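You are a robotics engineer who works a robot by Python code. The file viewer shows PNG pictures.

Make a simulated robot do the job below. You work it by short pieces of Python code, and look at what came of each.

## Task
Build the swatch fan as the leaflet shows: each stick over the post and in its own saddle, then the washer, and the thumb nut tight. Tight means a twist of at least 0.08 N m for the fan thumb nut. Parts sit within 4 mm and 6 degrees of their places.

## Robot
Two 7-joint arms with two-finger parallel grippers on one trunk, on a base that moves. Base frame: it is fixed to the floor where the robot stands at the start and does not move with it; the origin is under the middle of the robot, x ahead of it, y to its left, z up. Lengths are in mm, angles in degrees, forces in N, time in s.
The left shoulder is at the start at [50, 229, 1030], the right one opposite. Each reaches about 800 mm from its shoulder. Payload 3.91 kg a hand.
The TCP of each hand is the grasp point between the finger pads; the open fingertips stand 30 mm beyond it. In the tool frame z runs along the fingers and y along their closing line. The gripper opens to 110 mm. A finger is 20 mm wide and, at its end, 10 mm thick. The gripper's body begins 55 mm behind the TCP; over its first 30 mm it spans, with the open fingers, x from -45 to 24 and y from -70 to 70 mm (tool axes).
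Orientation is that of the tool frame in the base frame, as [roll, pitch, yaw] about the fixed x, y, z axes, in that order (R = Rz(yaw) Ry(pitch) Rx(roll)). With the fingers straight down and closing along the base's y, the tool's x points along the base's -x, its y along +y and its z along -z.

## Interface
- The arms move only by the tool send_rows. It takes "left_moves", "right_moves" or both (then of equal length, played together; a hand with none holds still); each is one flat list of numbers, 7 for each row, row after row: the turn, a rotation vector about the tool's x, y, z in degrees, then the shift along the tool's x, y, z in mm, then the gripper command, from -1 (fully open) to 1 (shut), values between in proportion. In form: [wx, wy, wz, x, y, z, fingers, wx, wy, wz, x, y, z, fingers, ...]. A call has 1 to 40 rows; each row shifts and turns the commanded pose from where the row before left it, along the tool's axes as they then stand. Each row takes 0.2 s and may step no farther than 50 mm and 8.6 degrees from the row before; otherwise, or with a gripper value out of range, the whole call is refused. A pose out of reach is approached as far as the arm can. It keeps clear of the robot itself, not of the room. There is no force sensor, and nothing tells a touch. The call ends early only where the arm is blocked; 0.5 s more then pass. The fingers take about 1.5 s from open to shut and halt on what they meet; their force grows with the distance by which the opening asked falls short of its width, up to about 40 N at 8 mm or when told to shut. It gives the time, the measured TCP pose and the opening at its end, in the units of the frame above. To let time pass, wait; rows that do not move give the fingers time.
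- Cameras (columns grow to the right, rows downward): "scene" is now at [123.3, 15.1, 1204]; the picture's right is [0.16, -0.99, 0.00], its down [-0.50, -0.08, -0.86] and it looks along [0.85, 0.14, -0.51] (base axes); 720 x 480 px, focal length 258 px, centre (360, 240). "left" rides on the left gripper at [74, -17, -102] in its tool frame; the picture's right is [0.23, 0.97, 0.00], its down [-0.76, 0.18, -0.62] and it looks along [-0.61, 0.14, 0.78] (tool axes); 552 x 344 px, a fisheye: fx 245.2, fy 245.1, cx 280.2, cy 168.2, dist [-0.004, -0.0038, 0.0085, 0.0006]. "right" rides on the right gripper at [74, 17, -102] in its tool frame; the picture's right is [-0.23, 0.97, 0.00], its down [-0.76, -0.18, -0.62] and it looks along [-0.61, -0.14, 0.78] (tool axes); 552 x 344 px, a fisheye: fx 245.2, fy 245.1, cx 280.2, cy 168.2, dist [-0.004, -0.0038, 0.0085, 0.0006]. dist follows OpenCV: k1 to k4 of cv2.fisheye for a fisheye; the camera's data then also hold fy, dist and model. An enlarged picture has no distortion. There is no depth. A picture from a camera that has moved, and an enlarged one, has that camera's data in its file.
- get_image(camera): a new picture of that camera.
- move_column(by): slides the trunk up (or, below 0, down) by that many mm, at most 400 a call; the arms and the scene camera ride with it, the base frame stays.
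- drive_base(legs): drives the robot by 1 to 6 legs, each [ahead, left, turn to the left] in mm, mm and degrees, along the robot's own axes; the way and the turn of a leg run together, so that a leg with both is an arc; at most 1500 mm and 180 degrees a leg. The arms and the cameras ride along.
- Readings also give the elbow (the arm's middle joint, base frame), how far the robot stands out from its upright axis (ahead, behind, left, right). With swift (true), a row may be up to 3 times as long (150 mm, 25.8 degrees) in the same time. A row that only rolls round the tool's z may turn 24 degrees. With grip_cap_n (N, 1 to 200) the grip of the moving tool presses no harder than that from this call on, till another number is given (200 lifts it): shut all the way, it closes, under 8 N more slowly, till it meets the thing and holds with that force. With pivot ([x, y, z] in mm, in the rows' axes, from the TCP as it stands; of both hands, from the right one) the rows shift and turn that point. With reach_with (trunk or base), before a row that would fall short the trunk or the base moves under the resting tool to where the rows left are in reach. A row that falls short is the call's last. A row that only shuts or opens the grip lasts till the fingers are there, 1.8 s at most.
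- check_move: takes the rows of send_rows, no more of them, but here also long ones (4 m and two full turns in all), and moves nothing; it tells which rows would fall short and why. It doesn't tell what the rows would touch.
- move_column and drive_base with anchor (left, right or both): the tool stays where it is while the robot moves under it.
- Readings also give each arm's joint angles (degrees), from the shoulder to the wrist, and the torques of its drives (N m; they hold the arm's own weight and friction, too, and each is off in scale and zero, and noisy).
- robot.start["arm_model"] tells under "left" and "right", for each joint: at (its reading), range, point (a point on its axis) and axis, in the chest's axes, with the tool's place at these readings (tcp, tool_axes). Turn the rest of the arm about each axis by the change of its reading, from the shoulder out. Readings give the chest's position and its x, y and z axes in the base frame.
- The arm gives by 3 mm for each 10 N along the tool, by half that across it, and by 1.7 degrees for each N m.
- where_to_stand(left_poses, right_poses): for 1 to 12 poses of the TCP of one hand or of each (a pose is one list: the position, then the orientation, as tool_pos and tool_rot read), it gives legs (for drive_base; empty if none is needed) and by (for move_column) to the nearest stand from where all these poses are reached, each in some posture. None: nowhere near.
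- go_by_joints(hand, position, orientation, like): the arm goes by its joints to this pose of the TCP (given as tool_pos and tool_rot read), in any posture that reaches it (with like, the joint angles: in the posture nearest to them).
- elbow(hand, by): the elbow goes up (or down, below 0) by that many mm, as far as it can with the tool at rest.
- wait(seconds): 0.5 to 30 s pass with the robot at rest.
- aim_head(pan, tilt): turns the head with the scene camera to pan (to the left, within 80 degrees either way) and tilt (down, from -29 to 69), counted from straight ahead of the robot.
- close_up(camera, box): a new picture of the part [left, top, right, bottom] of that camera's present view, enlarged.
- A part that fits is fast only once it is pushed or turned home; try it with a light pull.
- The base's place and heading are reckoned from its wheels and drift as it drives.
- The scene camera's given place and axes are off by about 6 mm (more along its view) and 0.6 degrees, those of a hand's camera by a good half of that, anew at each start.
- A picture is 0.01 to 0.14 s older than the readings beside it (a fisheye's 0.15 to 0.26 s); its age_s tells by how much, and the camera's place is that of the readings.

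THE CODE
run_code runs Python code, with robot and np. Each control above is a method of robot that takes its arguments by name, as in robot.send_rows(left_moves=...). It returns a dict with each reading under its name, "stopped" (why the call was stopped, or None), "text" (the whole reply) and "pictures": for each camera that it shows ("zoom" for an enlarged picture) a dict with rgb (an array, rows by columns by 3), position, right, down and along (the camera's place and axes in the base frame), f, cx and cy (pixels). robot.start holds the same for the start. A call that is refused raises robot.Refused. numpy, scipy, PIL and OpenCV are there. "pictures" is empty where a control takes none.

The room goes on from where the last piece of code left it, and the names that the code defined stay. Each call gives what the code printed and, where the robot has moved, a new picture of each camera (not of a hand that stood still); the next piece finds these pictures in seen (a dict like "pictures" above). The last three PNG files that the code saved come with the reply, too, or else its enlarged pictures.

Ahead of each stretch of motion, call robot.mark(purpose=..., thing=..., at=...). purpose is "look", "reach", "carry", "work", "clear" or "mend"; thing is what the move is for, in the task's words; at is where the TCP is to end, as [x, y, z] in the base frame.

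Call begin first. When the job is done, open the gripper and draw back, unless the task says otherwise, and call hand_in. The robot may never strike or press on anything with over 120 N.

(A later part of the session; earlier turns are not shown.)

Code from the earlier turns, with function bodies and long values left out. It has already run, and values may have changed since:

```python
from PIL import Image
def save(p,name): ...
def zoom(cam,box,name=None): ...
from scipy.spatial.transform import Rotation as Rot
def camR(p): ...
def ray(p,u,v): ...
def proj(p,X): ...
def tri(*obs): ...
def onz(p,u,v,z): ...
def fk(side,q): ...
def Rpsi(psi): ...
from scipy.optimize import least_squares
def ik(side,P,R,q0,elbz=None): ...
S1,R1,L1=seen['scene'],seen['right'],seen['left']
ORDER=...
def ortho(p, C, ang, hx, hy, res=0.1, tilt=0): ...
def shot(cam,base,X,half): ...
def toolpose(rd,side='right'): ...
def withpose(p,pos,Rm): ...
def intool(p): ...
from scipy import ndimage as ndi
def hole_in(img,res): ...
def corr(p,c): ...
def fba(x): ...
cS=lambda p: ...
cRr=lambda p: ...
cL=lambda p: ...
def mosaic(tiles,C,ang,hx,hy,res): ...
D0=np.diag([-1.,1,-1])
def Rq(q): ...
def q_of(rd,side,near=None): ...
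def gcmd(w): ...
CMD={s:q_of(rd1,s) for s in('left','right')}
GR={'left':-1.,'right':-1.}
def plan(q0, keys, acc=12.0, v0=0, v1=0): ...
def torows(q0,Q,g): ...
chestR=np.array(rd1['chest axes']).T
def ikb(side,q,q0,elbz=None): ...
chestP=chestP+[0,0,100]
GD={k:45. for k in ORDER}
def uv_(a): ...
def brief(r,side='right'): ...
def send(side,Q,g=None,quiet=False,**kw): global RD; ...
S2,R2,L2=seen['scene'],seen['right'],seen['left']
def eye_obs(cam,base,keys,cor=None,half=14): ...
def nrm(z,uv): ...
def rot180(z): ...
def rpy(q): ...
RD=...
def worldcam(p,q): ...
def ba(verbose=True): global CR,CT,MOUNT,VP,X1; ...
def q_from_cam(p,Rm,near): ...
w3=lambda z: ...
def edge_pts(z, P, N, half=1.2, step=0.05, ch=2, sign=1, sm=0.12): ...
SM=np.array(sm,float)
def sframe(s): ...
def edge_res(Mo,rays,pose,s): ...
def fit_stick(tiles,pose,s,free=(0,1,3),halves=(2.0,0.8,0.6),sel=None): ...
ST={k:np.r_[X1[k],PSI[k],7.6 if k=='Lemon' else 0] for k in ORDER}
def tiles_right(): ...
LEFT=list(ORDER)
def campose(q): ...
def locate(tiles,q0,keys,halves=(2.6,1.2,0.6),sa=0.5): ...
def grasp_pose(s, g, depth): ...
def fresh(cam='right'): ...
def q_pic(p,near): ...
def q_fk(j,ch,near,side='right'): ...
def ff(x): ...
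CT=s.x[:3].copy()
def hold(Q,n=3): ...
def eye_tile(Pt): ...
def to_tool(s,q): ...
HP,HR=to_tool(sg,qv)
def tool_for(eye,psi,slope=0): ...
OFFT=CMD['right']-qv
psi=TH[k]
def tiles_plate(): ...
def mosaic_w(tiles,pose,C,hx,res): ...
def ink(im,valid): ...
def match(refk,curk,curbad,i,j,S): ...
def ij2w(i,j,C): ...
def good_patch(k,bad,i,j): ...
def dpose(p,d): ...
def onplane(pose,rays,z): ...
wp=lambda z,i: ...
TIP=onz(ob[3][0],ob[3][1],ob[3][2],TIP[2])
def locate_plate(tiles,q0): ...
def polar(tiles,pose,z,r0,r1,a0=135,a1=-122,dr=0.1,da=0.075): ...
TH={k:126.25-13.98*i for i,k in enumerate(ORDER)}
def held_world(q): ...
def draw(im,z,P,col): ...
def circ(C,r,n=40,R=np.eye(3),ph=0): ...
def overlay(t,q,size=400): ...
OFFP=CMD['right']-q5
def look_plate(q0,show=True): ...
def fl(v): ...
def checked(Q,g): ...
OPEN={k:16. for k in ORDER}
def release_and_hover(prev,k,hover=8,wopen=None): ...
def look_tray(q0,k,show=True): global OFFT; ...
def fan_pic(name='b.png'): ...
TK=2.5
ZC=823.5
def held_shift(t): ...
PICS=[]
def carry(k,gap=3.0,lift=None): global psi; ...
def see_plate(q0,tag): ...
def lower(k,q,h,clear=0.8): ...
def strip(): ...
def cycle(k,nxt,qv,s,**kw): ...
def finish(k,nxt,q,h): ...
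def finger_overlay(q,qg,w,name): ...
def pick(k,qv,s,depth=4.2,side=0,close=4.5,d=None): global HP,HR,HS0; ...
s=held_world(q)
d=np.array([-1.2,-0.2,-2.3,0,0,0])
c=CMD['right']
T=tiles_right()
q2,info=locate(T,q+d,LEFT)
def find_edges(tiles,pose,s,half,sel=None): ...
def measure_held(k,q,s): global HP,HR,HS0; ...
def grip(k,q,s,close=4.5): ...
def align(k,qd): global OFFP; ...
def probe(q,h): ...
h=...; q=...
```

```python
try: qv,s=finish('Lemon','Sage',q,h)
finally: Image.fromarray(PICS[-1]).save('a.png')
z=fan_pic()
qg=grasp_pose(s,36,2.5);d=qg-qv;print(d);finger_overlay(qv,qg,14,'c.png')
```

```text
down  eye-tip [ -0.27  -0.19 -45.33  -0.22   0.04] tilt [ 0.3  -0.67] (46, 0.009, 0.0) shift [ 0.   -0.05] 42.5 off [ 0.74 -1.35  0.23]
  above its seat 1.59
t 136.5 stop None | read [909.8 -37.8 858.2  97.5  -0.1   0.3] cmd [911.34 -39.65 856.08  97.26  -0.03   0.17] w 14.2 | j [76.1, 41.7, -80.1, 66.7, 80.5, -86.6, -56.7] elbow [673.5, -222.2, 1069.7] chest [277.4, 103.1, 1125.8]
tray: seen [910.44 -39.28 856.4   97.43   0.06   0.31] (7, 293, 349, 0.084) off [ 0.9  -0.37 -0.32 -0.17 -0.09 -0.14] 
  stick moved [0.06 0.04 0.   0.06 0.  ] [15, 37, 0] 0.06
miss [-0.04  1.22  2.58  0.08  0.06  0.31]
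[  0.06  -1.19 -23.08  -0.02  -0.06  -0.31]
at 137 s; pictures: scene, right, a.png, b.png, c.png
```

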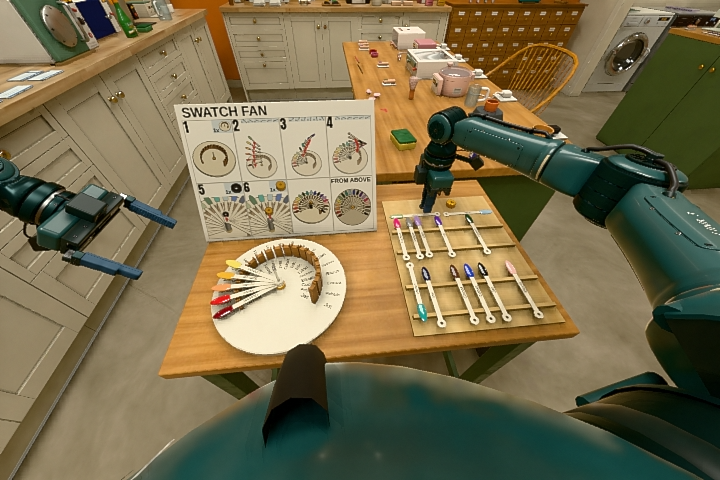

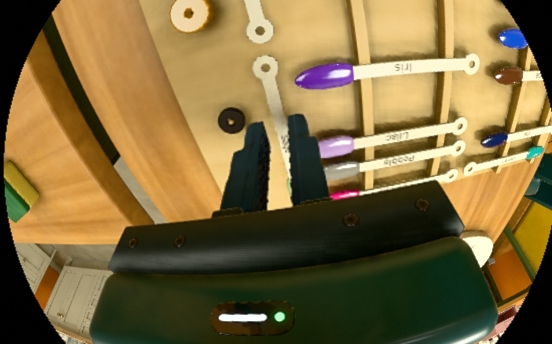

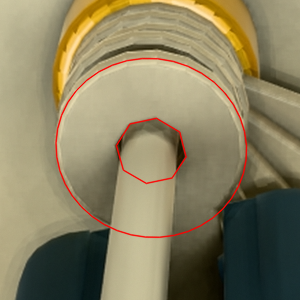

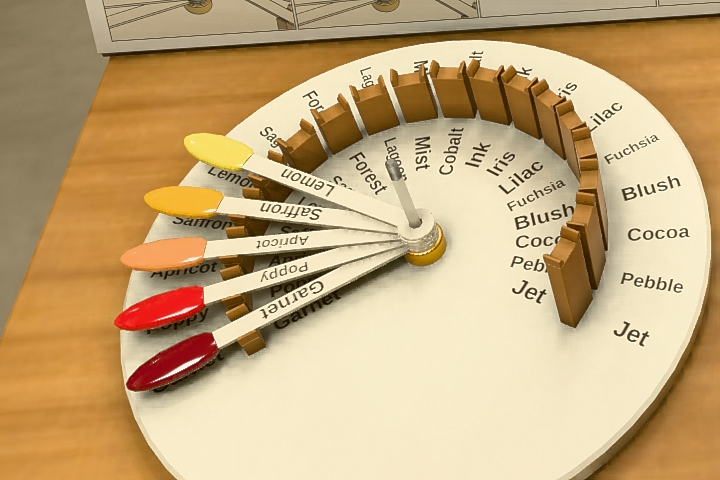

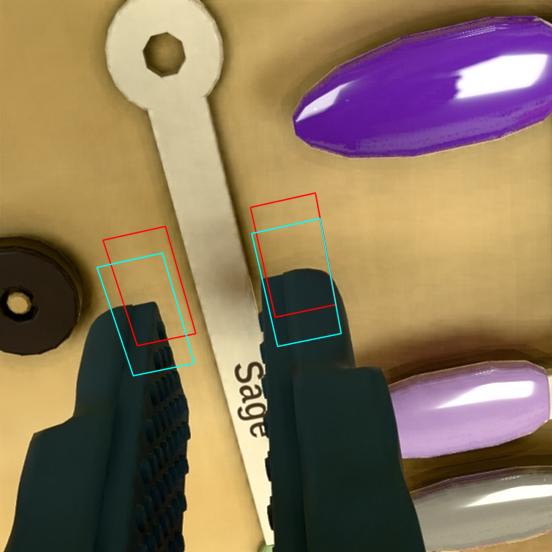

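```python
WV=[(zoom('right',[195,85,265,155]),campose(qv)),(zoom('right',[155,0,225,50]),campose(qv))]
def descend(k,qv,s,depth,dmin,side=0,dmax=5.6):
    qd=grasp_pose(s,GD[k],depth);qd[:3]+=side*uv_(s[3]+90);d=qd-qv;d[3:]=np.where(np.abs(d[3:])>0.55,d[3:],0);c=CMD['right']
    Q=hold(plan(c,[(c+d*[1,1,0.3,1,1,1],3,5),(c+d,0,4)],acc=3),3);send('right',Q,quiet=True)
    for it in range(3):
        q,info=locate(tiles_right(),qv+d,LEFT);Pt,Rt=to_tool(s,q);dep=30-(Pt+Rt[:,0]*GD[k])[2]
        print(k,'down: extra',(q-qv-d)[:3],'depth',round(dep,2),'side',round(Pt[1],2),info)
        if dmin<=dep<=dmax or it==2: break
        qv=q;d=np.array([0,0,dep-depth,0,0,0.]);send('right',hold((CMD['right']+d)[None],3),quiet=True)
    assert dep>=dmin-0.2
    return q
try:
    q=descend('Sage',qv,s,3.3,2.1);q=grip('Sage',q,s)
finally:
    strip();Image.fromarray(np.hstack([WV[0][0]['rgb'],WV[1][0]['rgb']])).save('b.png')
```

```text
Sage down: extra [0.91 0.25 0.7 ] depth 2.6 side 0.79 (5, 238, 280, 0.097)
width 7.9
Sage held: hand [-0.15  0.2   0.07] (4, 205, 240, 0.101) eye in tool [36.28  0.16 27.24] depth 2.76 [12, 16, 0] 0.051 shift0 [-0.1 -0. ]
at 140 s; pictures: scene, right, a.png, b.png
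```

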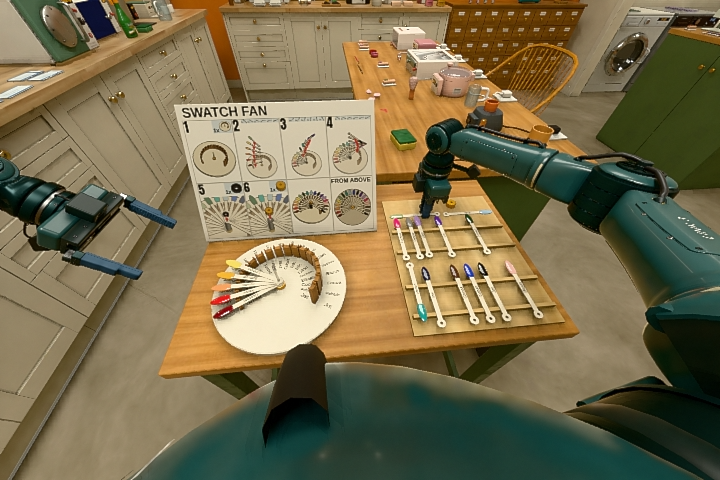

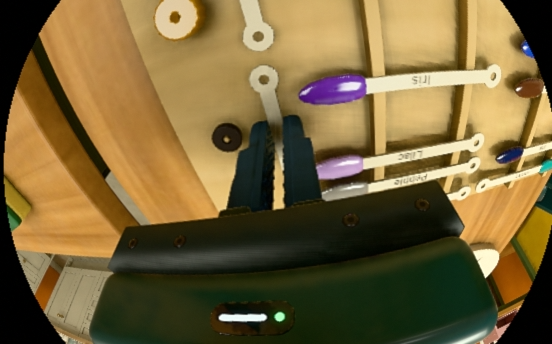

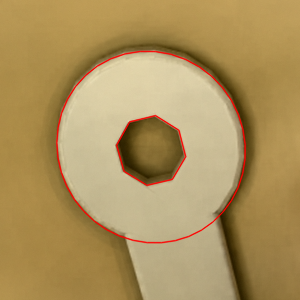

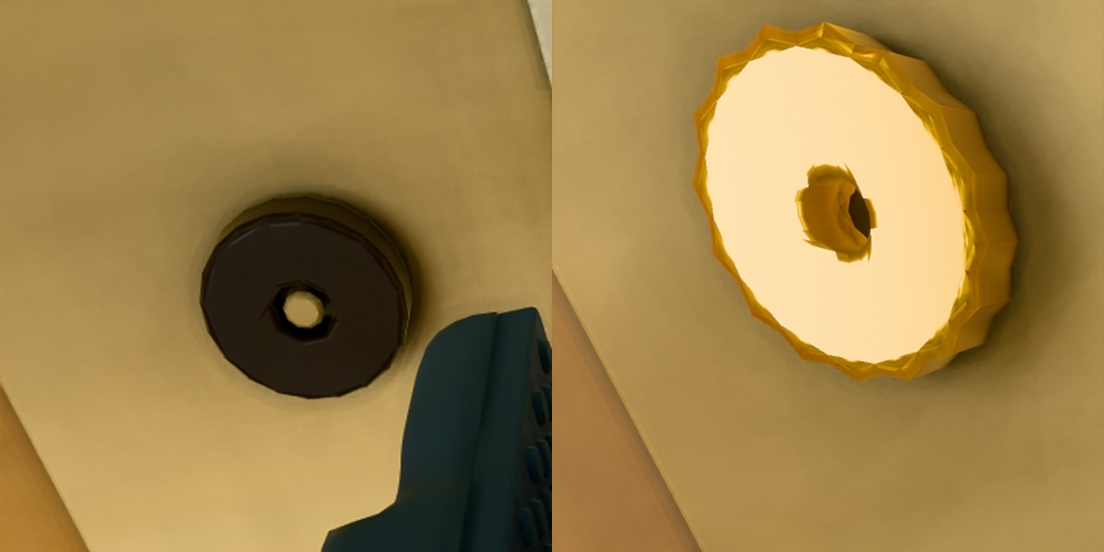

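```python
c1=withpose(S1,*VP[0]);c2=withpose(S2,*VP[3]);cR1=withpose(R1,*VP[1]);cR2=withpose(R2,*VP[4])
print('bottom right',tri((c1,379,201),(cR1,295,127),(cR2,293,108)),onz(c1,379,201,799))
print('bottom left',onz(c1,187,211,799))
print('top right',tri((c1,375,45),(c2,374,103)),'top left',tri((c1,146,47),(c2,177,107)))
qd=tool_for(TIP+[0,0,5.5],TH['Sage']);c=CMD['right'].copy();up=c.copy();up[2]=915;via=qd.copy();via[2]+=30
for p in plan(c,[(up,45,25),(via,20,40),(qd,0,12)],acc=8)[::2]:
    print(p[:4],'nail tip',(p[:3]+96*uv_(p[3]))[:2],'body corner',(p[:3]+45*uv_(p[3])+75*uv_(p[3]-90))[:2])
Image.fromarray(PICS[-1][::4,::4]).save('a.png')
```

```text
bottom right (array([849.05,  90.19, 802.26]), array([0.64, 1.75, 1.73])) [853.22  89.27 799.  ]
bottom left [801.14 510.9  799.  ]
top right (array([ 987.64,  109.81, 1065.1 ]), array([1.72, 1.72])) top left (array([ 944.05,  522.32, 1064.08]), array([1.2, 1.2]))
[911.4  -40.83 836.16  97.26] nail tip [899.27  54.4 ] body corner [980.12  13.28]
[911.4  -40.83 867.85  97.26] nail tip [899.27  54.4 ] body corner [980.12  13.28]
[901.94 -25.4  907.01  95.51] nail tip [892.72  70.15] body corner [972.28  26.59]
[881.07   8.66 919.2   91.66] nail tip [878.29 104.62] body corner [954.74  55.82]
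[852.79  54.82 923.17  86.44] nail tip [858.75 150.64] body corner [930.44  95.08]
[815.37 115.89 928.38  79.54] nail tip [832.8  210.29] body corner [897.29 146.52]
[777.84 177.14 933.61  72.62] nail tip [806.52 268.75] body corner [862.86 197.67]
[740.31 238.39 938.84  65.69] nail tip [779.83 325.87] body corner [827.19 248.52]
[709.75 288.26 943.09  60.05] nail tip [757.68 371.44] body corner [797.2  289.81]
[692.87 315.81 942.83  56.94] nail tip [745.24 396.27] body corner [780.28 312.61]
[689.68 321.02 919.85  56.35] nail tip [742.87 400.94] body corner [777.04 316.92]
at 140 s; pictures: a.png
```

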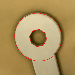

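```python
LA,LB,LC=np.array([852.,90,800]),np.array([801.,511,800]),np.array([988.,110,1065])
lu=(LB-LA)/np.linalg.norm(LB-LA);lv=LC-LA;lv-=lu*(lv@lu);LH=np.linalg.norm(lv);lv/=LH;ln=np.cross(lu,lv)
KP=np.array([[x,y,z] for x in(-47,26) for y in(-73,73) for z in(-55,-85)]+[[x,y,-125] for x in(-50,50) for y in(-73,73)]+[[110,y,z] for y in(-20,55) for z in(-90,-135)]+[[0,0,30]])
def leaf_clear(Q,held=None):
    K=KP if held is None else np.vstack([KP,[held-132,0,27],[held-112,9,27],[held-112,-9,27]]);m=1e9
    for q in Q:
        P=q[:3]+K@Rq(q).T-LA;u=P@lu;v=P@lv;n=P@ln
        m=min(m,np.sqrt((u-np.clip(u,0,425))**2+(v-np.clip(v,0,LH))**2+n**2).min())
    return m
def route(c,up,via,tgt,held,v_end,r_up,r_via):
    for bow in(0,40,70,100):
        mid=(up+via)/2;mid[0]-=bow
        keys=[(up,r_up,25)]+([(mid,120,40)] if bow else [])+[(via,r_via,40),(tgt,0,v_end)]
        Q=plan(c,keys,acc=8);cl=leaf_clear(Q,held)
        if cl>42: break
    print('rows',len(Q),'bow',bow,'leaflet clearance',round(cl));assert cl>30
    return hold(Q,4)
def carry(k,gap=3.0):
    global psi
    psi=TH[k];qd=tool_for(TIP+[0,0,gap+TK],psi);c=CMD['right'].copy();tgt=qd+OFFP
    up=c.copy();up[2]=915;via=tgt.copy();via[2]=tgt[2]+30
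    Q=route(c,up,via,tgt,HP[0],12,45,20);checked(Q,GR['right'])
    robot.mark(purpose='carry',thing=k+' stick',at=fl(tool_for([TIP[0],TIP[1],ZC+TK*ORDER.index(k)+5],psi)[:3]))
    send('right',Q);return qd
def release_and_hover(prev,k,hover=8,wopen=None):
    c=CMD['right'].copy();qd=grasp_pose(ST[k],GD[k],-hover);tgt=qd+OFFT
    up=c.copy();up[2]=944;via=tgt.copy();via[2]=tgt[2]+45
    w=wopen or max(OPEN[k],14)
    Q=route(c,up,via,tgt,None,22,22,40);checked(Q,gcmd(w))
    robot.mark(purpose='clear',thing=prev+' stick',at=fl(up[:3]))
    send('right',c[None],gcmd(w),quiet=True)
    robot.mark(purpose='reach',thing=k+' stick',at=fl(grasp_pose(ST[k],GD[k],4.2)[:3]))
    send('right',Q,gcmd(OPEN[k]))
    return qd
def place(k,nxt):
    try:
        qd=carry(k);q,h=align(k,qd);q,h=probe(q,h)
        out=finish(k,nxt,q,h)
    finally: Image.fromarray(np.hstack(PICS[-5:])).resize((200*len(PICS[-5:]),200)).save('a.png')
    fan_pic();return out
OFFT=np.array([0,0.5,1.0,-0.1,0.1,0])
qv,s=place('Sage','Forest')
```

```text
rows 23 bow 100 leaflet clearance 25
Traceback (most recent call last):
  File "code53", line 43, in <module>
    qv,s=place('Sage','Forest')
         ~~~~~^^^^^^^^^^^^^^^^^
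  File "code53", line 38, in place
    qd=carry(k);q,h=align(k,qd);q,h=probe(q,h)
  File "code53", line 23, in carry
    Q=route(c,up,via,tgt,HP[0],12,45,20);checked(Q,GR['right'])
  File "code53", line 17, in route
    print('rows',len(Q),'bow',bow,'leaflet clearance',round(cl));assert cl>30
                                                                        ^^^^^
AssertionError
at 140 s; pictures: a.png
```

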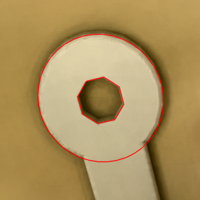

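```python
def route(c,up,via,tgt,held,v_end,r_up,r_via):
    best=None;ends=min(leaf_clear([c],held),leaf_clear([tgt],held))
    for bow in(0,40,70,100):
        for fr in((0.5,) if bow==0 else (0.5,0.25,0.12) if up[0]>via[0] else (0.5,0.75,0.88)):
            mid=up+(via-up)*fr;mid[0]-=bow
            keys=[(up,r_up,25)]+([(mid,90,40)] if bow else [])+[(via,r_via,40),(tgt,0,v_end)]
            Q=plan(c,keys,acc=8);cl=leaf_clear(Q,held)
            if best is None or cl>best[0]+0.5: best=(cl,Q,bow,fr)
        if best[0]>min(42,ends-3): break
    cl,Q,bow,fr=best;print('rows',len(Q),'bow',bow,fr,'leaflet clearance',round(cl));assert cl>30
    return hold(Q,4)
qv,s=place('Sage','Forest')
```

```text
rows 25 bow 100 0.12 leaflet clearance 35
t 145.9 stop None | read [689.3 319.4 918.4  56.1   0.    0.3] cmd [689.65 319.91 916.02  56.04  -0.17   0.23] w 7.9 | j [79.8, -3.6, -80.5, 71.5, 77.2, -96.0, 33.9] elbow [669.4, 20.2, 1079.8] chest [278.2, 103.0, 1132.3]
hover eye-tip [ 0.2  -0.97  5.99 -0.23 -0.27] tilt [-0.09  0.35] (79, 0.012, 0.0) shift [0.1 0.1] 47.9 off [-0.48 -0.13 -0.19]
trim  eye-tip [ 0.28  0.99  4.92 -0.24 -0.28] tilt [-0.09  0.35] (82, 0.013, 0.0) shift [0.15 0.15] 48.0 off [-0.73 -1.26 -0.6 ]
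     extra [0.25 1.13 0.42]
trim  eye-tip [ 0.32 -0.13  5.07 -0.24 -0.26] tilt [-0.11  0.35] (78, 0.012, 0.0) shift [0.15 0.15] 46.9 off [-0.95 -0.77 -1.19]
     extra [ 0.22 -0.49  0.58]
probe eye-tip [-0.75 -0.08 -4.   -0.22 -0.23] tilt [-0.13  0.32] (71, 0.012, 0.0) shift [0.25 0.15] 42.9 off [-0.05 -0.75  0.8 ]
down  eye-tip [ -0.15   0.28 -43.47  -0.22  -0.38] tilt [0.01 0.34] (54, 0.013, 0.0) shift [0.2  0.05] 42.3 off [-0.17 -1.11  1.01]
  above its seat 0.95
rows 25 bow 0 0.5 leaflet clearance 100
t 158.7 stop None | read [ 823.2 -160.1  855.     7.2    0.    -0.2] cmd [ 823.46 -160.86  854.81    7.24    0.1     0.  ] w 15.7 | j [65.7, 68.9, -74.3, 93.9, 80.9, -83.7, 33.5] elbow [585.3, -341.2, 1082.5] chest [277.4, 104.6, 1131.0]
tray: seen [ 822.8  -161.17  853.52    7.32    0.01   -0.12] (5, 241, 254, 0.082) off [ 0.66  0.31  1.28 -0.08  0.09  0.12] 
  stick moved [-0.15 -0.06  0.    0.13  0.  ] [15, 46, 3] 0.078
miss [-0.66  0.19 -0.28 -0.02  0.01 -0.12]
at 159 s; pictures: scene, right, a.png, b.png
```

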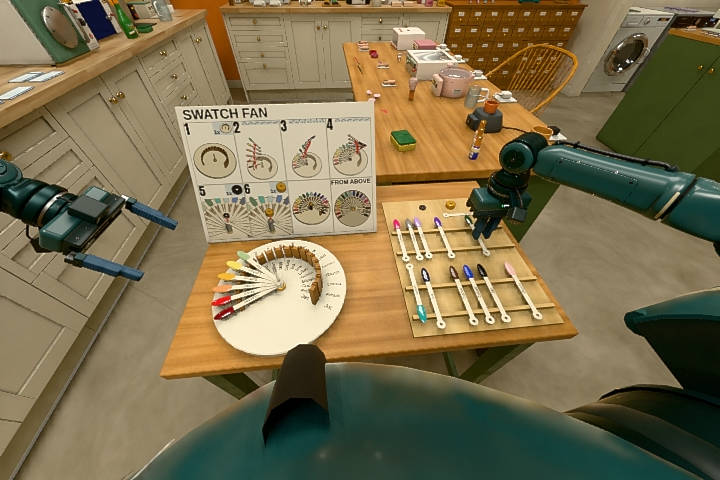

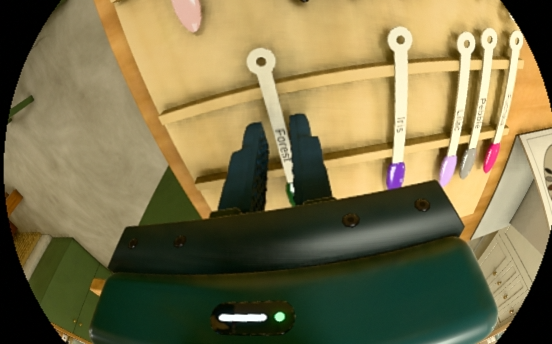

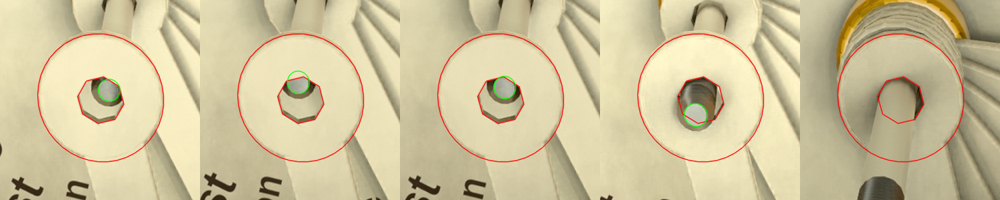

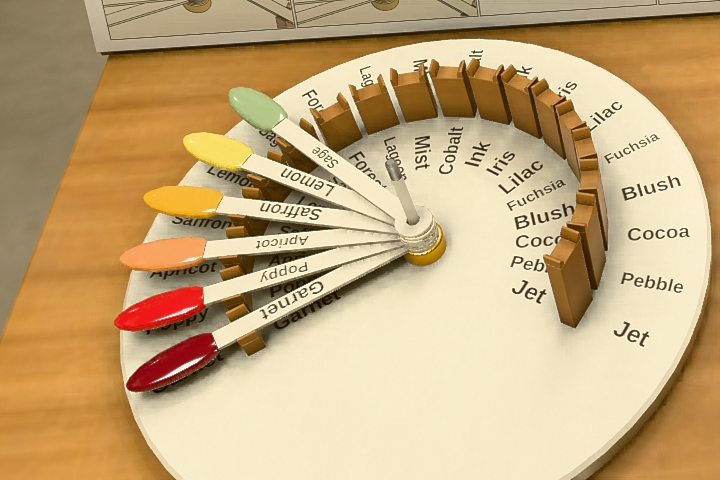

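```python
def cycle(k,nxt,qv,s,depth=4.2,dmin=2.8,side=0):
    try: q=descend(k,qv,s,depth,dmin,side);q=grip(k,q,s)
    except Exception: strip();raise
    return place(k,nxt)
qv,s=cycle('Forest','Lagoon',qv,s)
```

```text
Forest down: extra [ 0.51 -0.38  0.74] depth 3.46 side 0.39 (4, 204, 209, 0.083)
width 8.0
Forest held: hand [ 0.7   0.31 -0.43] (4, 153, 160, 0.073) eye in tool [45.54  0.05 26.24] depth 3.76 [15, 22, 0] 0.113 shift0 [-0.  -0.1]
rows 23 bow 0 0.5 leaflet clearance 49
t 166.9 stop None | read [701.7 321.1 915.2  42.2   0.2   0.2] cmd [702.96 321.18 914.5   42.18   0.22   0.02] w 8.0 | j [79.8, -4.2, -80.7, 67.9, 77.1, -95.4, 45.1] elbow [667.1, 26.1, 1083.0] chest [277.1, 103.8, 1132.9]
hover eye-tip [-0.59  0.1   4.65 -0.28 -0.06] tilt [0.23 0.31] (80, 0.01, 0.0) shift [0.15 0.2 ] 50.9 off [ 0.09 -0.49  0.88]
probe eye-tip [ 0.01 -0.36 -1.9  -0.29 -0.06] tilt [0.23 0.33] (78, 0.009, 0.0) shift [0.25 0.25] 50.2 off [-0.17 -0.08  0.78]
down  eye-tip [  0.32   0.3  -39.25  -0.3   -0.29] tilt [0.45 0.22] (63, 0.014, 0.0) shift [-0.2   0.35] 42.9 off [-0.53 -0.59  0.34]
  above its seat 2.67
rows 31 bow 0 0.5 leaflet clearance 94
t 178.6 stop None | read [695.2  13.5 856.4 186.7   0.3   0. ] cmd [696.46  13.66 855.15 186.61   0.09   0.12] w 16.1 | j [72.9, 54.6, -87.1, 120.7, 75.5, -85.5, -103.8] elbow [639.5, -280.3, 1072.7] chest [278.1, 102.6, 1131.3]
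tray: seen [694.94  12.37 854.23 186.69   0.25   0.14] (9, 340, 387, 0.075) off [ 1.53  1.29  0.92 -0.08 -0.16 -0.02] 
  stick moved [-0.08 -0.01  0.   -0.01  0.  ] [15, 46, 5] 0.069
miss [-0.86 -0.98  0.36 -0.    0.25  0.14]
at 179 s; pictures: scene, right, a.png, b.png
```

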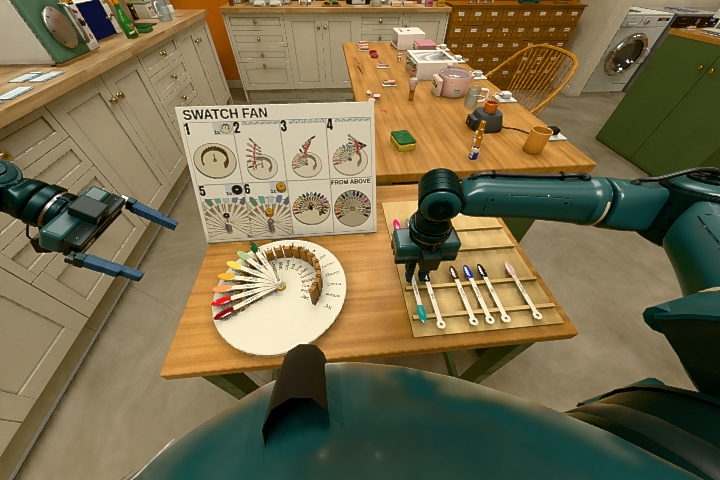

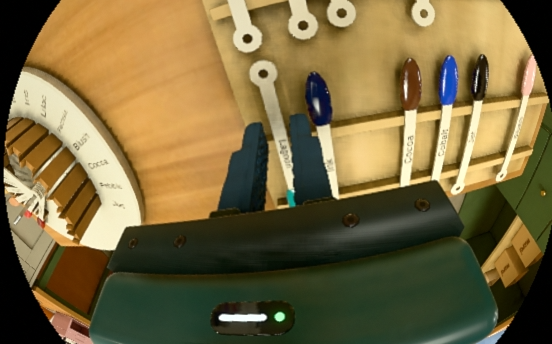

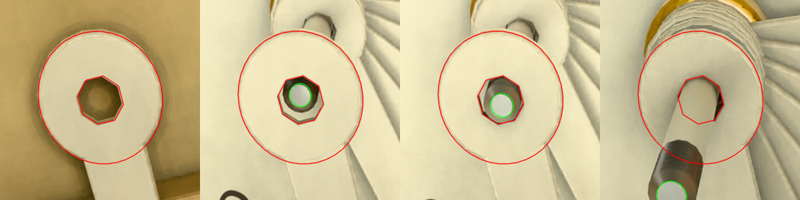

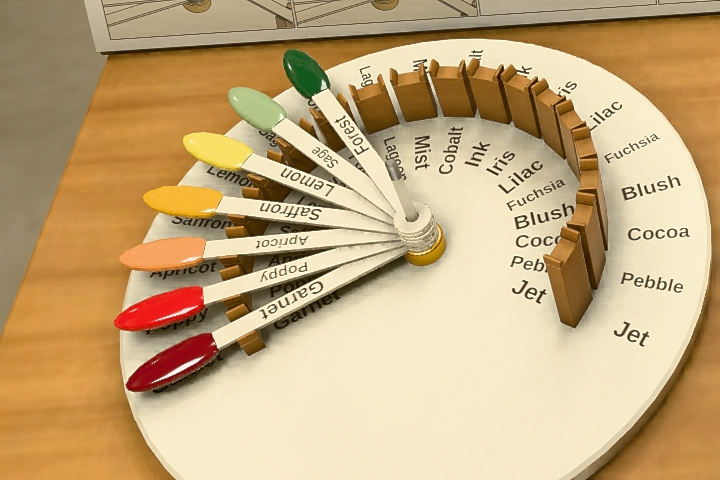

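```python
GD['Mist']=45
qv,s=cycle('Lagoon','Mist',qv,s,side=-0.5)
qg=grasp_pose(s,45,2.5);finger_overlay(qv,qg,16,'c.png')
```

```text
Lagoon down: extra [1.11 0.11 0.58] depth 3.63 side 0.43 (9, 284, 330, 0.075)
width 8.5
Lagoon held: hand [-0.    0.02  0.54] (8, 248, 260, 0.069) eye in tool [34.55 -0.1  26.98] depth 3.02 [12, 17, 0] 0.09 shift0 [ 0.05 -0.05]
rows 31 bow 0 0.5 leaflet clearance 71
t 188.4 stop None | read [699.1 307.7 917.3  28.7   0.3  -0.4] cmd [699.75 307.13 915.76  28.34   0.14  -0.25] w 8.4 | j [81.2, -1.3, -81.8, 72.5, 79.2, -95.7, 60.3] elbow [676.8, 11.0, 1084.9] chest [277.7, 102.8, 1128.3]
hover eye-tip [ 1.05 -1.02  6.06  0.37 -0.15] tilt [ 0.26 -0.03] (64, 0.012, 0.01) shift [0.  0.1] 50.9 off [-1.1   0.25 -0.04]
trim  eye-tip [-0.03 -1.08  3.97  0.36 -0.18] tilt [ 0.29 -0.01] (62, 0.01, 0.0) shift [0. 0.] 52.9 off [-0.93  1.18  0.5 ]
     extra [-0.17 -0.93 -0.54]
trim  eye-tip [ 0.12 -0.11  4.04  0.33 -0.19] tilt [ 0.3 -0. ] (65, 0.011, 0.0) shift [0.   0.05] 52.5 off [-1.07  0.93  0.45]
     extra [0.15 0.25 0.05]
probe eye-tip [-0.04  0.41 -3.22  0.4  -0.18] tilt [ 0.3  -0.17] (59, 0.012, 0.0) shift [0.05 0.  ] 47.9 off [-0.92  0.37  1.66]
down  eye-tip [ -0.19   0.12 -35.97   0.4   -0.04] tilt [ 0.15 -0.34] (46, 0.009, 0.0) shift [ 0.4 -0.3] 45.6 off [-0.65  0.34 -0.55]
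  above its seat 3.44
Traceback (most recent call last):
  File "code55", line 5, in cycle
    return place(k,nxt)
  File "code53", line 39, in place
    out=finish(k,nxt,q,h)
  File "code44", line 4, in finish
    q,h=lower(k,q,h)
        ~~~~~^^^^^^^
  File "code41", line 62, in lower
    assert np.hypot(*sh)<0.7 and abs(h[2]-zt)<2 and abs(h[3]-psi)<1
           ^^^^^^^^^^^^^^^^^^^^^^^^^^^^^^^^^^^^^^^^^^^^^^^^^^^^^^^^
AssertionError
at 195 s; pictures: scene, right, a.png
```

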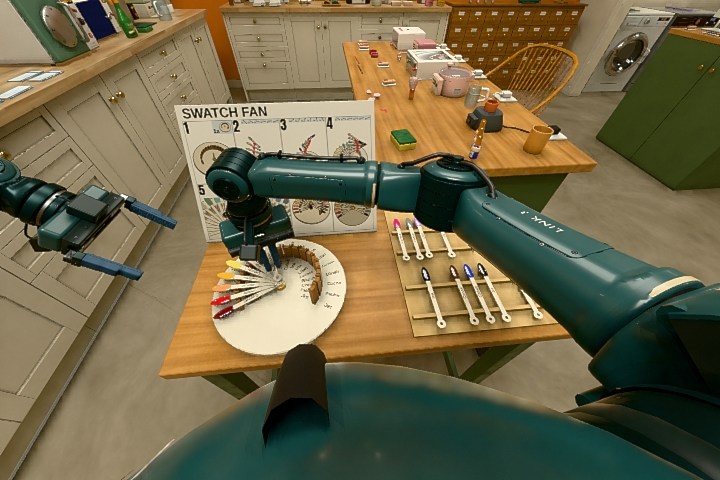

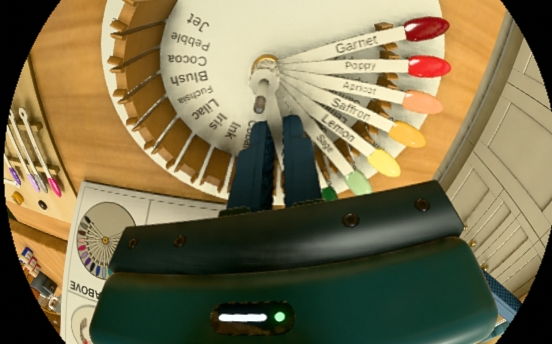

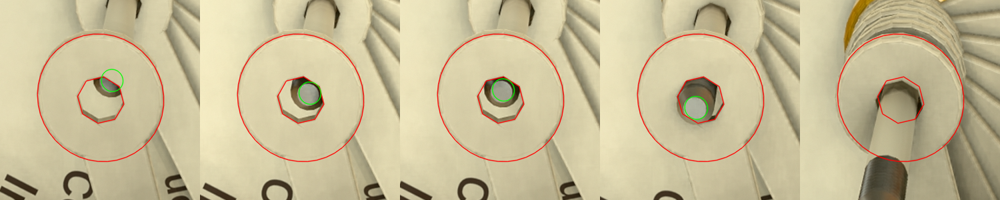

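```python
L5=fresh('left');l5=shot('left',L5,[720,320,845],[65,20,15]);Image.fromarray(rot180(l5)).save('a.png')
l6=shot('left',L5,[745,330,845],[25,10,10]);Image.fromarray(rot180(l6)).save('b.png')
q,h,sh=see_plate(CMD['right']-OFFP,'now');Image.fromarray(PICS[-1]).save('c.png')
```

```text
now eye-tip [ -0.2    0.12 -35.97   0.4   -0.03] tilt [ 0.14 -0.34] (47, 0.01, 0.0) shift [ 0.4 -0.3] 46.0 off [-0.64  0.34 -0.56]
at 195 s; pictures: a.png, b.png, c.png
```

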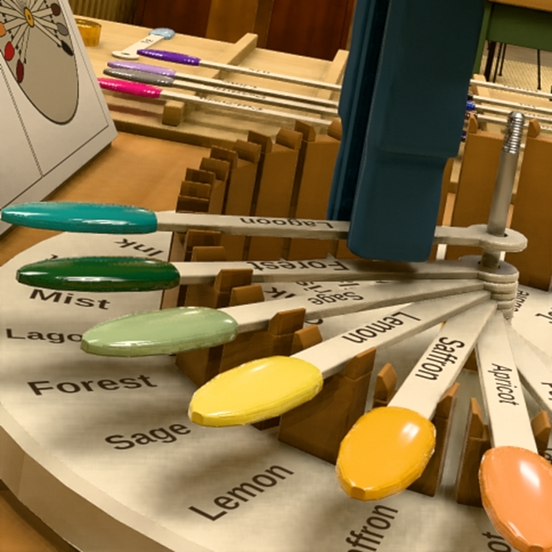

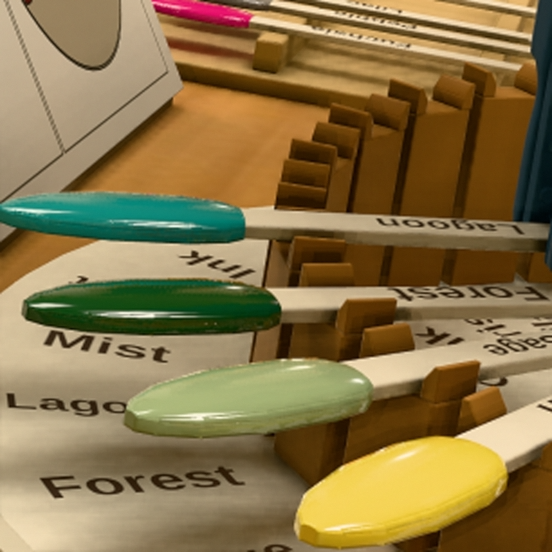

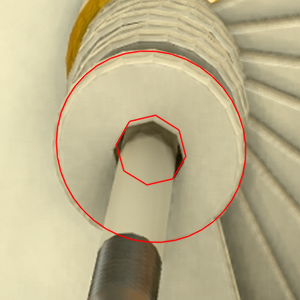

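```python
def nudge_down(k,q,h,zt):
    if h[2]-zt>1.3:
        d=np.array([0,0,zt+0.2-h[2],0,0,0]);c=CMD['right'];send('right',hold(np.array([c+0.6*d,c+d]),2),quiet=True);q,h,sh=see_plate(q+d,'lower')
        print('  above its seat',round(h[2]-(ZC+TK*(ORDER.index(k)+1)),2))
    return q,h
def lower(k,q,h,clear=0.8):
    i=ORDER.index(k);zt=ZC+TK*i+clear+max(30-HP[2],TK)
    d=np.r_[(TIP[:2]-h[:2])*0.6,zt-h[2],0,0,0];c=CMD['right']
    Q=hold(plan(c,[(c+d*[1,1,0.2,1,1,1],2,5),(c+d,0,7)],acc=3),2);send('right',Q,quiet=True)
    q,h,sh=see_plate(q+d,'down ');print('  above its seat',round(h[2]-(ZC+TK*(i+1)),2))
    assert np.hypot(*sh)<0.8 and abs(h[2]-zt)<3 and abs(h[3]-psi)<1
    return nudge_down(k,q,h,zt)
q,h=nudge_down('Lagoon',q,h,ZC+TK*7+0.8+30-HP[2])
qd=release_and_hover('Lagoon','Mist',hover=12);qv,s,T=look_tray(qd,'Mist');print('miss',qv-qd)
Image.fromarray(PICS[-1][::2,::2]).save('a.png');fan_pic()
qg=grasp_pose(s,45,2.5);finger_overlay(qv,qg,16,'c.png')
```

```text
lower eye-tip [ -0.18   0.09 -37.92   0.33  -0.03] tilt [ 0.14 -0.4 ] (46, 0.01, 0.0) shift [ 0.4  -0.25] 45.6 off [-0.66  0.38 -0.54]
  above its seat 1.49
rows 31 bow 40 0.5 leaflet clearance 59
t 203.2 stop None | read [ 923.9 -141.8  851.6  -82.6   -0.2   -0.2] cmd [ 922.89 -144.08  848.75  -82.74   -0.16   -0.02] w 16.3 | j [70.4, 49.7, -71.8, 61.9, 77.4, -87.0, 109.5] elbow [650.4, -262.1, 1065.9] chest [277.3, 102.3, 1130.1]
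tray: seen [ 923.86 -143.95  849.44  -82.54   -0.16    0.16] (5, 164, 181, 0.08) off [-0.97 -0.13 -0.69 -0.2  -0.   -0.18] 
  stick moved [-0.05 -0.14  0.    0.07  0.  ] [15, 46, 9] 0.082
miss [ 2.5   1.42  1.62  0.12 -0.16  0.16]
at 203 s; pictures: scene, right, a.png, b.png, c.png
```

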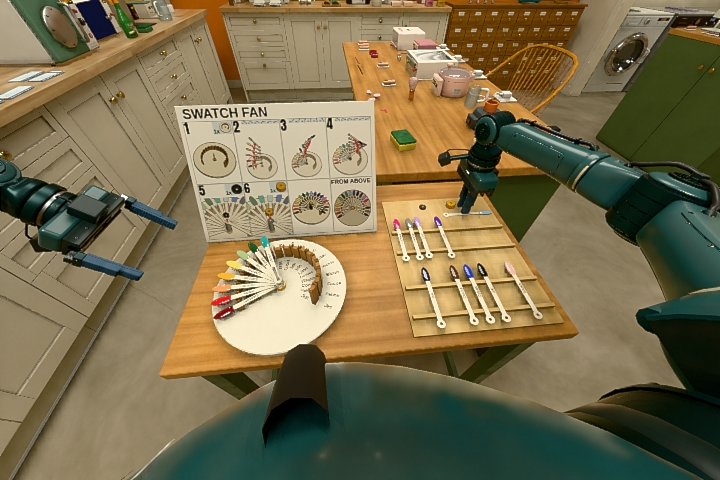

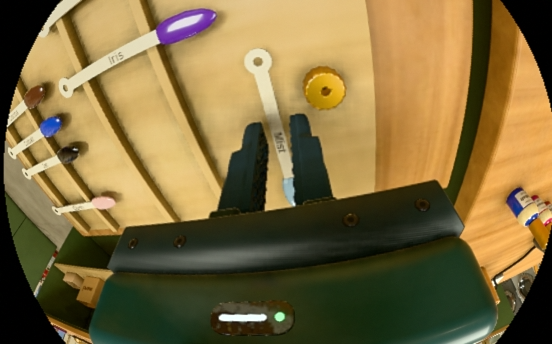

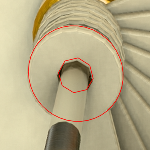

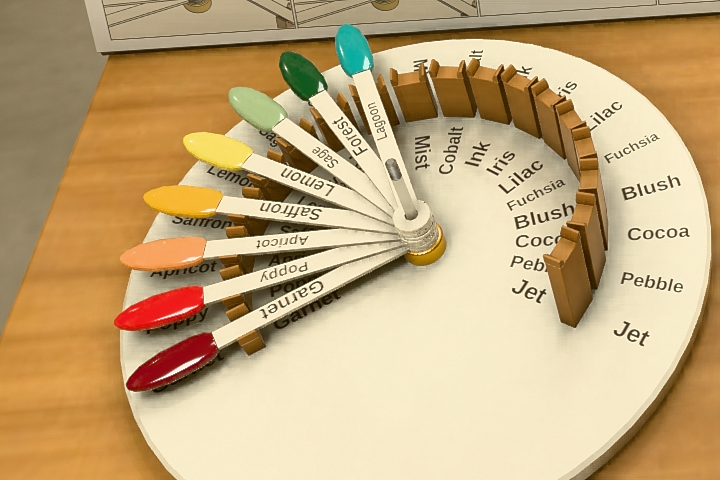

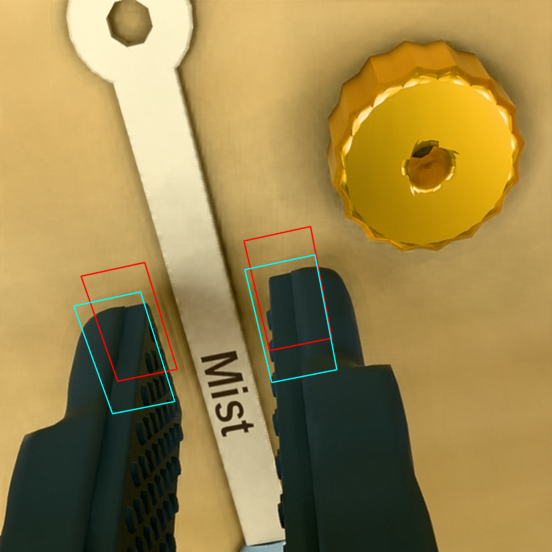

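```python
WV.append((zoom('right',[290,55,360,125]),campose(qv)))
try:
    q=descend('Mist',qv,s,3.3,2.1);q=grip('Mist',q,s)
    qd=carry('Mist');q,h=align('Mist',qd);q,h=probe(q,h);q,h=lower('Mist',q,h)
finally: Image.fromarray(np.hstack(PICS[-5:])).resize((200*len(PICS[-5:]),200)).save('a.png')
chestP=np.array(RD['chest position'])
qa=CMD['right'].copy();qa[2]=960;ja=ikb('right',qa,RD['right_joint angles'],1095)[0]
qb=grasp_pose(ST['Cobalt'],45,-70);
for ez in(1050,1090):
    jb=ikb('right',qb,[50,70,-60,128,-105,92,-125],ez)[0];print(ja,jb)
    A=fk('right',ja)[0];B=fk('right',jb)[0]
    for t in np.linspace(0,1,11):
        p,R,_=fk('right',ja+(jb-ja)*t);s_=np.clip((p-A)@(B-A)/((B-A)@(B-A)),0,1)
        P=chestR@p+chestP;qq=np.r_[P,Rot.from_matrix(chestR@R@D0).as_euler('ZYX',degrees=True)]
        print(P.round(),np.linalg.norm(p-A-s_*(B-A)).round(),'leaflet',round(leaf_clear([qq])),'lowest',round((P+KP@(chestR@R).T)[:,2].min()))
```

```text
Mist down: extra [-0.8   0.37  0.74] depth 2.57 side 1.05 (2, 134, 136, 0.082)
width 8.3
Mist held: hand [1.22 0.14 3.5 ] (1, 80, 80, 0.04) eye in tool [44.2  -0.41 30.23] depth -0.23 [15, 25, 0] 0.063 shift0 [-0.05  0.1 ]
rows 29 bow 40 0.5 leaflet clearance 59
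t 212.8 stop None | read [710.4 303.5 920.5  14.3  -1.3   0.2] cmd [711.15 302.06 919.54  14.17  -0.96   0.16] w 8.2 | j [81.0, -0.2, -80.5, 73.1, 77.5, -95.9, 73.8] elbow [679.0, 3.2, 1082.7] chest [276.8, 103.6, 1127.8]
hover eye-tip [-0.77  0.84  4.68  0.04  0.29] tilt [-1.2   0.24] (58, 0.011, 0.0) shift [ 0.1  -0.15] 55.3 off [ 0.36 -1.04  0.79]
trim  eye-tip [-0.11 -0.26  4.68  0.04  0.29] tilt [-1.2   0.27] (58, 0.011, 0.0) shift [ 0.05 -0.15] 52.9 off [ 0.34 -0.64  0.61]
     extra [ 0.02 -0.4   0.18]
probe eye-tip [ 0.57 -1.2  -1.34  0.01  0.21] tilt [-1.12  0.32] (61, 0.01, 0.01) shift [ 0.  -0.1] 54.3 off [-0.33  0.5   0.01]
Traceback (most recent call last):
  File "code59", line 5, in <module>
    qd=carry('Mist');q,h=align('Mist',qd);q,h=probe(q,h);q,h=lower('Mist',q,h)
                                              ~~~~~^^^^^
  File "code49", line 17, in probe
    assert np.hypot(*sh)<0.5 and h[2]<TIP[2]+0.2 and np.hypot(*(TIP[:2]-h[:2]))<1.15,'not threaded?'
           ^^^^^^^^^^^^^^^^^^^^^^^^^^^^^^^^^^^^^^^^^^^^^^^^^^^^^^^^^^^^^^^^^^^^^^^^^
AssertionError: not threaded?
at 216 s; pictures: scene, right, a.png
```

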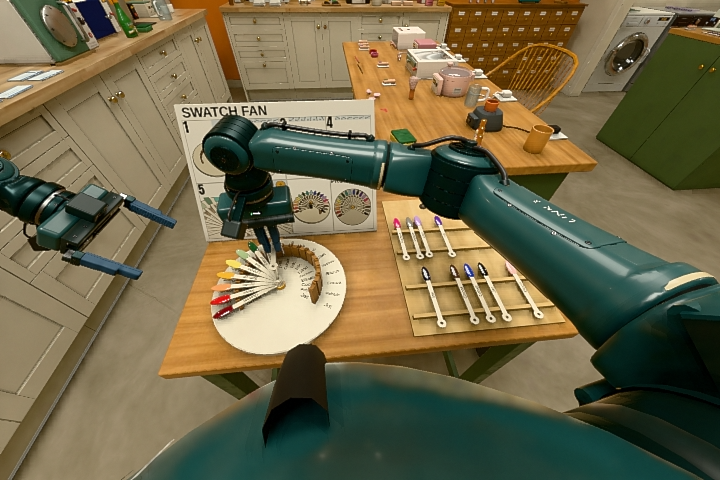

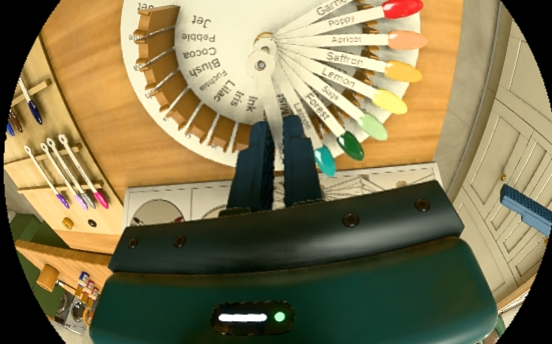

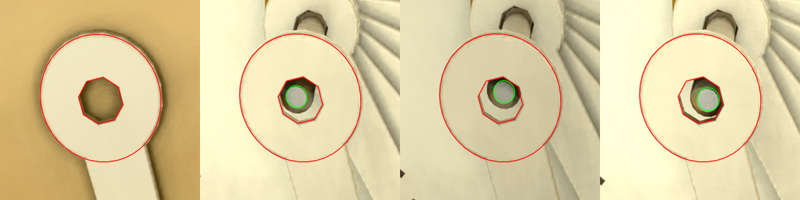

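```python
dray=HP-CT;HP=CT+dray*(27.4-CT[2])/dray[2];HR=Rq([0,0,0,0,-0.16,0.16]).T@np.eye(3);print(HP,HR)
HS0=held_shift(eye_tile(HP))[0];print(HS0)
q,h,sh=see_plate(CMD['right']-OFFP,'now');Image.fromarray(PICS[-1]).save('a.png')
L5=fresh('left');l5=shot('left',L5,[690,295,882],[40,10,12]);Image.fromarray(rot180(l5)).save('b.png')
```

```text
[44.85 -0.02 27.4 ] [[-1.  0. -0.]
 [-0.  1.  0.]
 [ 0.  0. -1.]]
[-0.    0.15]
now eye-tip [-0.21 -1.01  1.48  0.01  0.96] tilt [-1.12  0.33] (61, 0.01, 0.01) shift [0. 0.] 50.6 off [-0.32  0.5   0.01]
at 216 s; pictures: a.png, b.png
```

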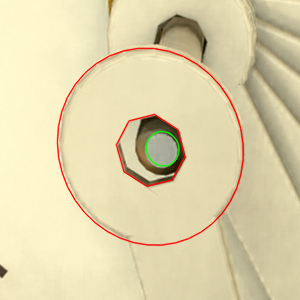

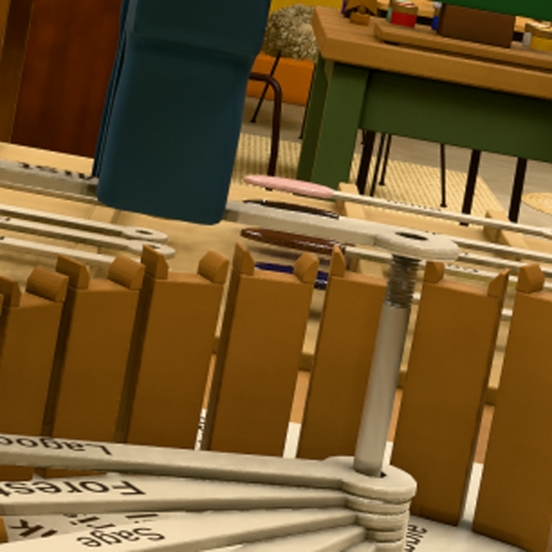

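```python
def locate(tiles,q0,keys,halves=(2.6,1.2,0.6),sa=0.5,sp=3.):
    q=np.array(q0,float)
    for h in halves:
        pose=campose(q);dat=[(k,*find_edges(tiles,pose,ST[k],h)) for k in keys];dat=[d for d in dat if len(d[1])>5]
        def f(x):
            p=campose(q+x);return np.concatenate([edge_res(d[1],d[2],p,ST[d[0]])/0.08 for d in dat]+[np.repeat((q+x-q0)/np.array([sp,sp,sp,sa,sa,sa]),9)])
        s=least_squares(f,np.zeros(6),loss='cauchy' if h<2 else 'soft_l1');q=q+s.x
    e=s.fun[:-54]*0.08;inl=np.abs(e)<0.2
    return q,(len(dat),int(inl.sum()),len(e),round(float(np.sqrt(np.mean(e[inl]**2))),3) if inl.any() else 9)
def measure_held(k,q,s):
    global HP,HR,HS0
    T=tiles_right();q2,info=locate(T,q,LEFT,sa=0.15,sp=0.7) if LEFT else (q,(0,))
    if info[0]<4: q2=q
    s=s.copy();s[3]=q2[3];Pt=to_tool(s,q2)[0];Pt[1]=0;s[:3]=q2[:3]+Rq(q2)@Pt
    et=eye_tile(Pt);sg,n,e=fit_stick(T+[et],campose(q2),s,free=(0,1),halves=(2,0.9,0.6));HP,HR=to_tool(sg,q2);HS0=held_shift(et)[0]
    print(k,'held: hand',(q2-q)[:3],info,'eye in tool',HP,'depth',round(30-HP[2],2),n,e,'shift0',HS0)
    PICS.clear();PICS.append(overlay(et,q2,300))
    assert n[0]>=8 and abs(HP[1])<0.7 and 2<30-HP[2]<6
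    return q2
d=tool_for(TIP+[0,0,-3],psi)-q;d[3]=0;d[5]=0;d[1]*=0.8;print(d);c=CMD['right']
try:
    send('right',hold(np.array([c+d*[.6,.6,.2*0,1,.5,1]+[0,0,0.5*(d[2]+4.5),0,0,0],c+d+[0,0,4.5,0,0,0],c+d+[0,0,3.5,0,0,0],c+d+[0,0,1.8,0,0,0],c+d]),3),quiet=True)
    q,h,sh=see_plate(q+d,'probe');assert np.hypot(*sh)<0.5 and h[2]<TIP[2]
    q,h=lower('Mist',q,h)
finally: Image.fromarray(np.hstack(PICS[-2:])).save('a.png')
chestP=np.array(RD['chest position'])
qa=CMD['right'].copy();qa[2]=960;ja=ikb('right',qa,RD['right_joint angles'],1095)[0]
qb=grasp_pose(ST['Cobalt'],45,-70);
for ez in(1050,1090):
    jb=ikb('right',qb,[50,70,-60,128,-105,92,-125],ez)[0];print(ja,jb)
    A=fk('right',ja)[0];B=fk('right',jb)[0]
    for t in np.linspace(0,1,11):
        p,R,_=fk('right',ja+(jb-ja)*t);s_=np.clip((p-A)@(B-A)/((B-A)@(B-A)),0,1)
        P=chestR@p+chestP;qq=np.r_[P,Rot.from_matrix(chestR@R@D0).as_euler('ZYX',degrees=True)]
        print(P.round(),np.linalg.norm(p-A-s_*(B-A)).round(),'leaflet',round(leaf_clear([qq])),'lowest',round((P+KP@(chestR@R).T)[:,2].min()))
```

```text
[ 0.64  0.96 -5.23  0.    0.96  0.  ]
probe eye-tip [-0.43  0.36 -4.33  0.02  0.11] tilt [-0.27  0.44] (54, 0.01, 0.0) shift [ 0.2 -0.1] 43.7 off [0.12 0.03 1.26]
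down  eye-tip [  0.24   0.33 -34.7    0.18  -0.04] tilt [-0.12  0.36] (52, 0.012, 0.0) shift [-0.2  -0.25] 43.9 off [-0.31 -0.33  0.06]
  above its seat 2.21
lower eye-tip [  0.24   0.3  -35.96   0.05   0.07] tilt [-0.23  0.4 ] (51, 0.011, 0.0) shift [-0.2 -0.2] 43.5 off [-0.29 -0.17  0.12]
  above its seat 0.95
[  81.58   -0.92  -75.17   71.98   77.19 -101.25   72.75] [  12.15   73.65  -12.42  135.37 -101.21  101.46 -123.12]
[713. 302. 960.] 0.0 leaflet 149 lowest 930
[784. 325. 961.] 75.0 leaflet 84 lowest 934
[852. 319. 997.] 145.0 leaflet 42 lowest 963
[ 894.  284. 1053.] 204.0 leaflet 37 lowest 953
[ 892.  236. 1109.] 241.0 leaflet 46 lowest 982
[ 848.  192. 1141.] 241.0 leaflet 66 lowest 1022
[ 780.  162. 1132.] 203.0 leaflet 136 lowest 1011
[ 715.  131. 1078.] 137.0 leaflet 157 lowest 1019
[672.  79. 999.] 64.0 leaflet 184 lowest 950
[656.  -9. 933.] 16.0 leaflet 217 lowest 908
[ 656. -118.  916.] 0.0 leaflet 257 lowest 886
[  81.58   -0.92  -75.17   71.98   77.19 -101.25   72.75] [  24.41   81.01  -27.94  135.37  -98.06   93.55 -121.77]
[713. 302. 960.] 0.0 leaflet 149 lowest 930
[790. 317. 961.] 79.0 leaflet 82 lowest 934
[859. 307. 994.] 151.0 leaflet 35 lowest 966
[ 899.  275. 1047.] 208.0 leaflet 28 lowest 953
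[ 897.  233. 1100.] 239.0 leaflet 45 lowest 986
[ 854.  197. 1131.] 236.0 leaflet 67 lowest 1019
[ 788.  168. 1122.] 197.0 leaflet 129 lowest 1009
[ 723.  136. 1071.] 131.0 leaflet 150 lowest 1022
[678.  80. 997.] 60.0 leaflet 179 lowest 952
[658.  -8. 934.] 14.0 leaflet 214 lowest 909
[ 656. -118.  916.] 0.0 leaflet 257 lowest 886
at 220 s; pictures: scene, right, a.png
```

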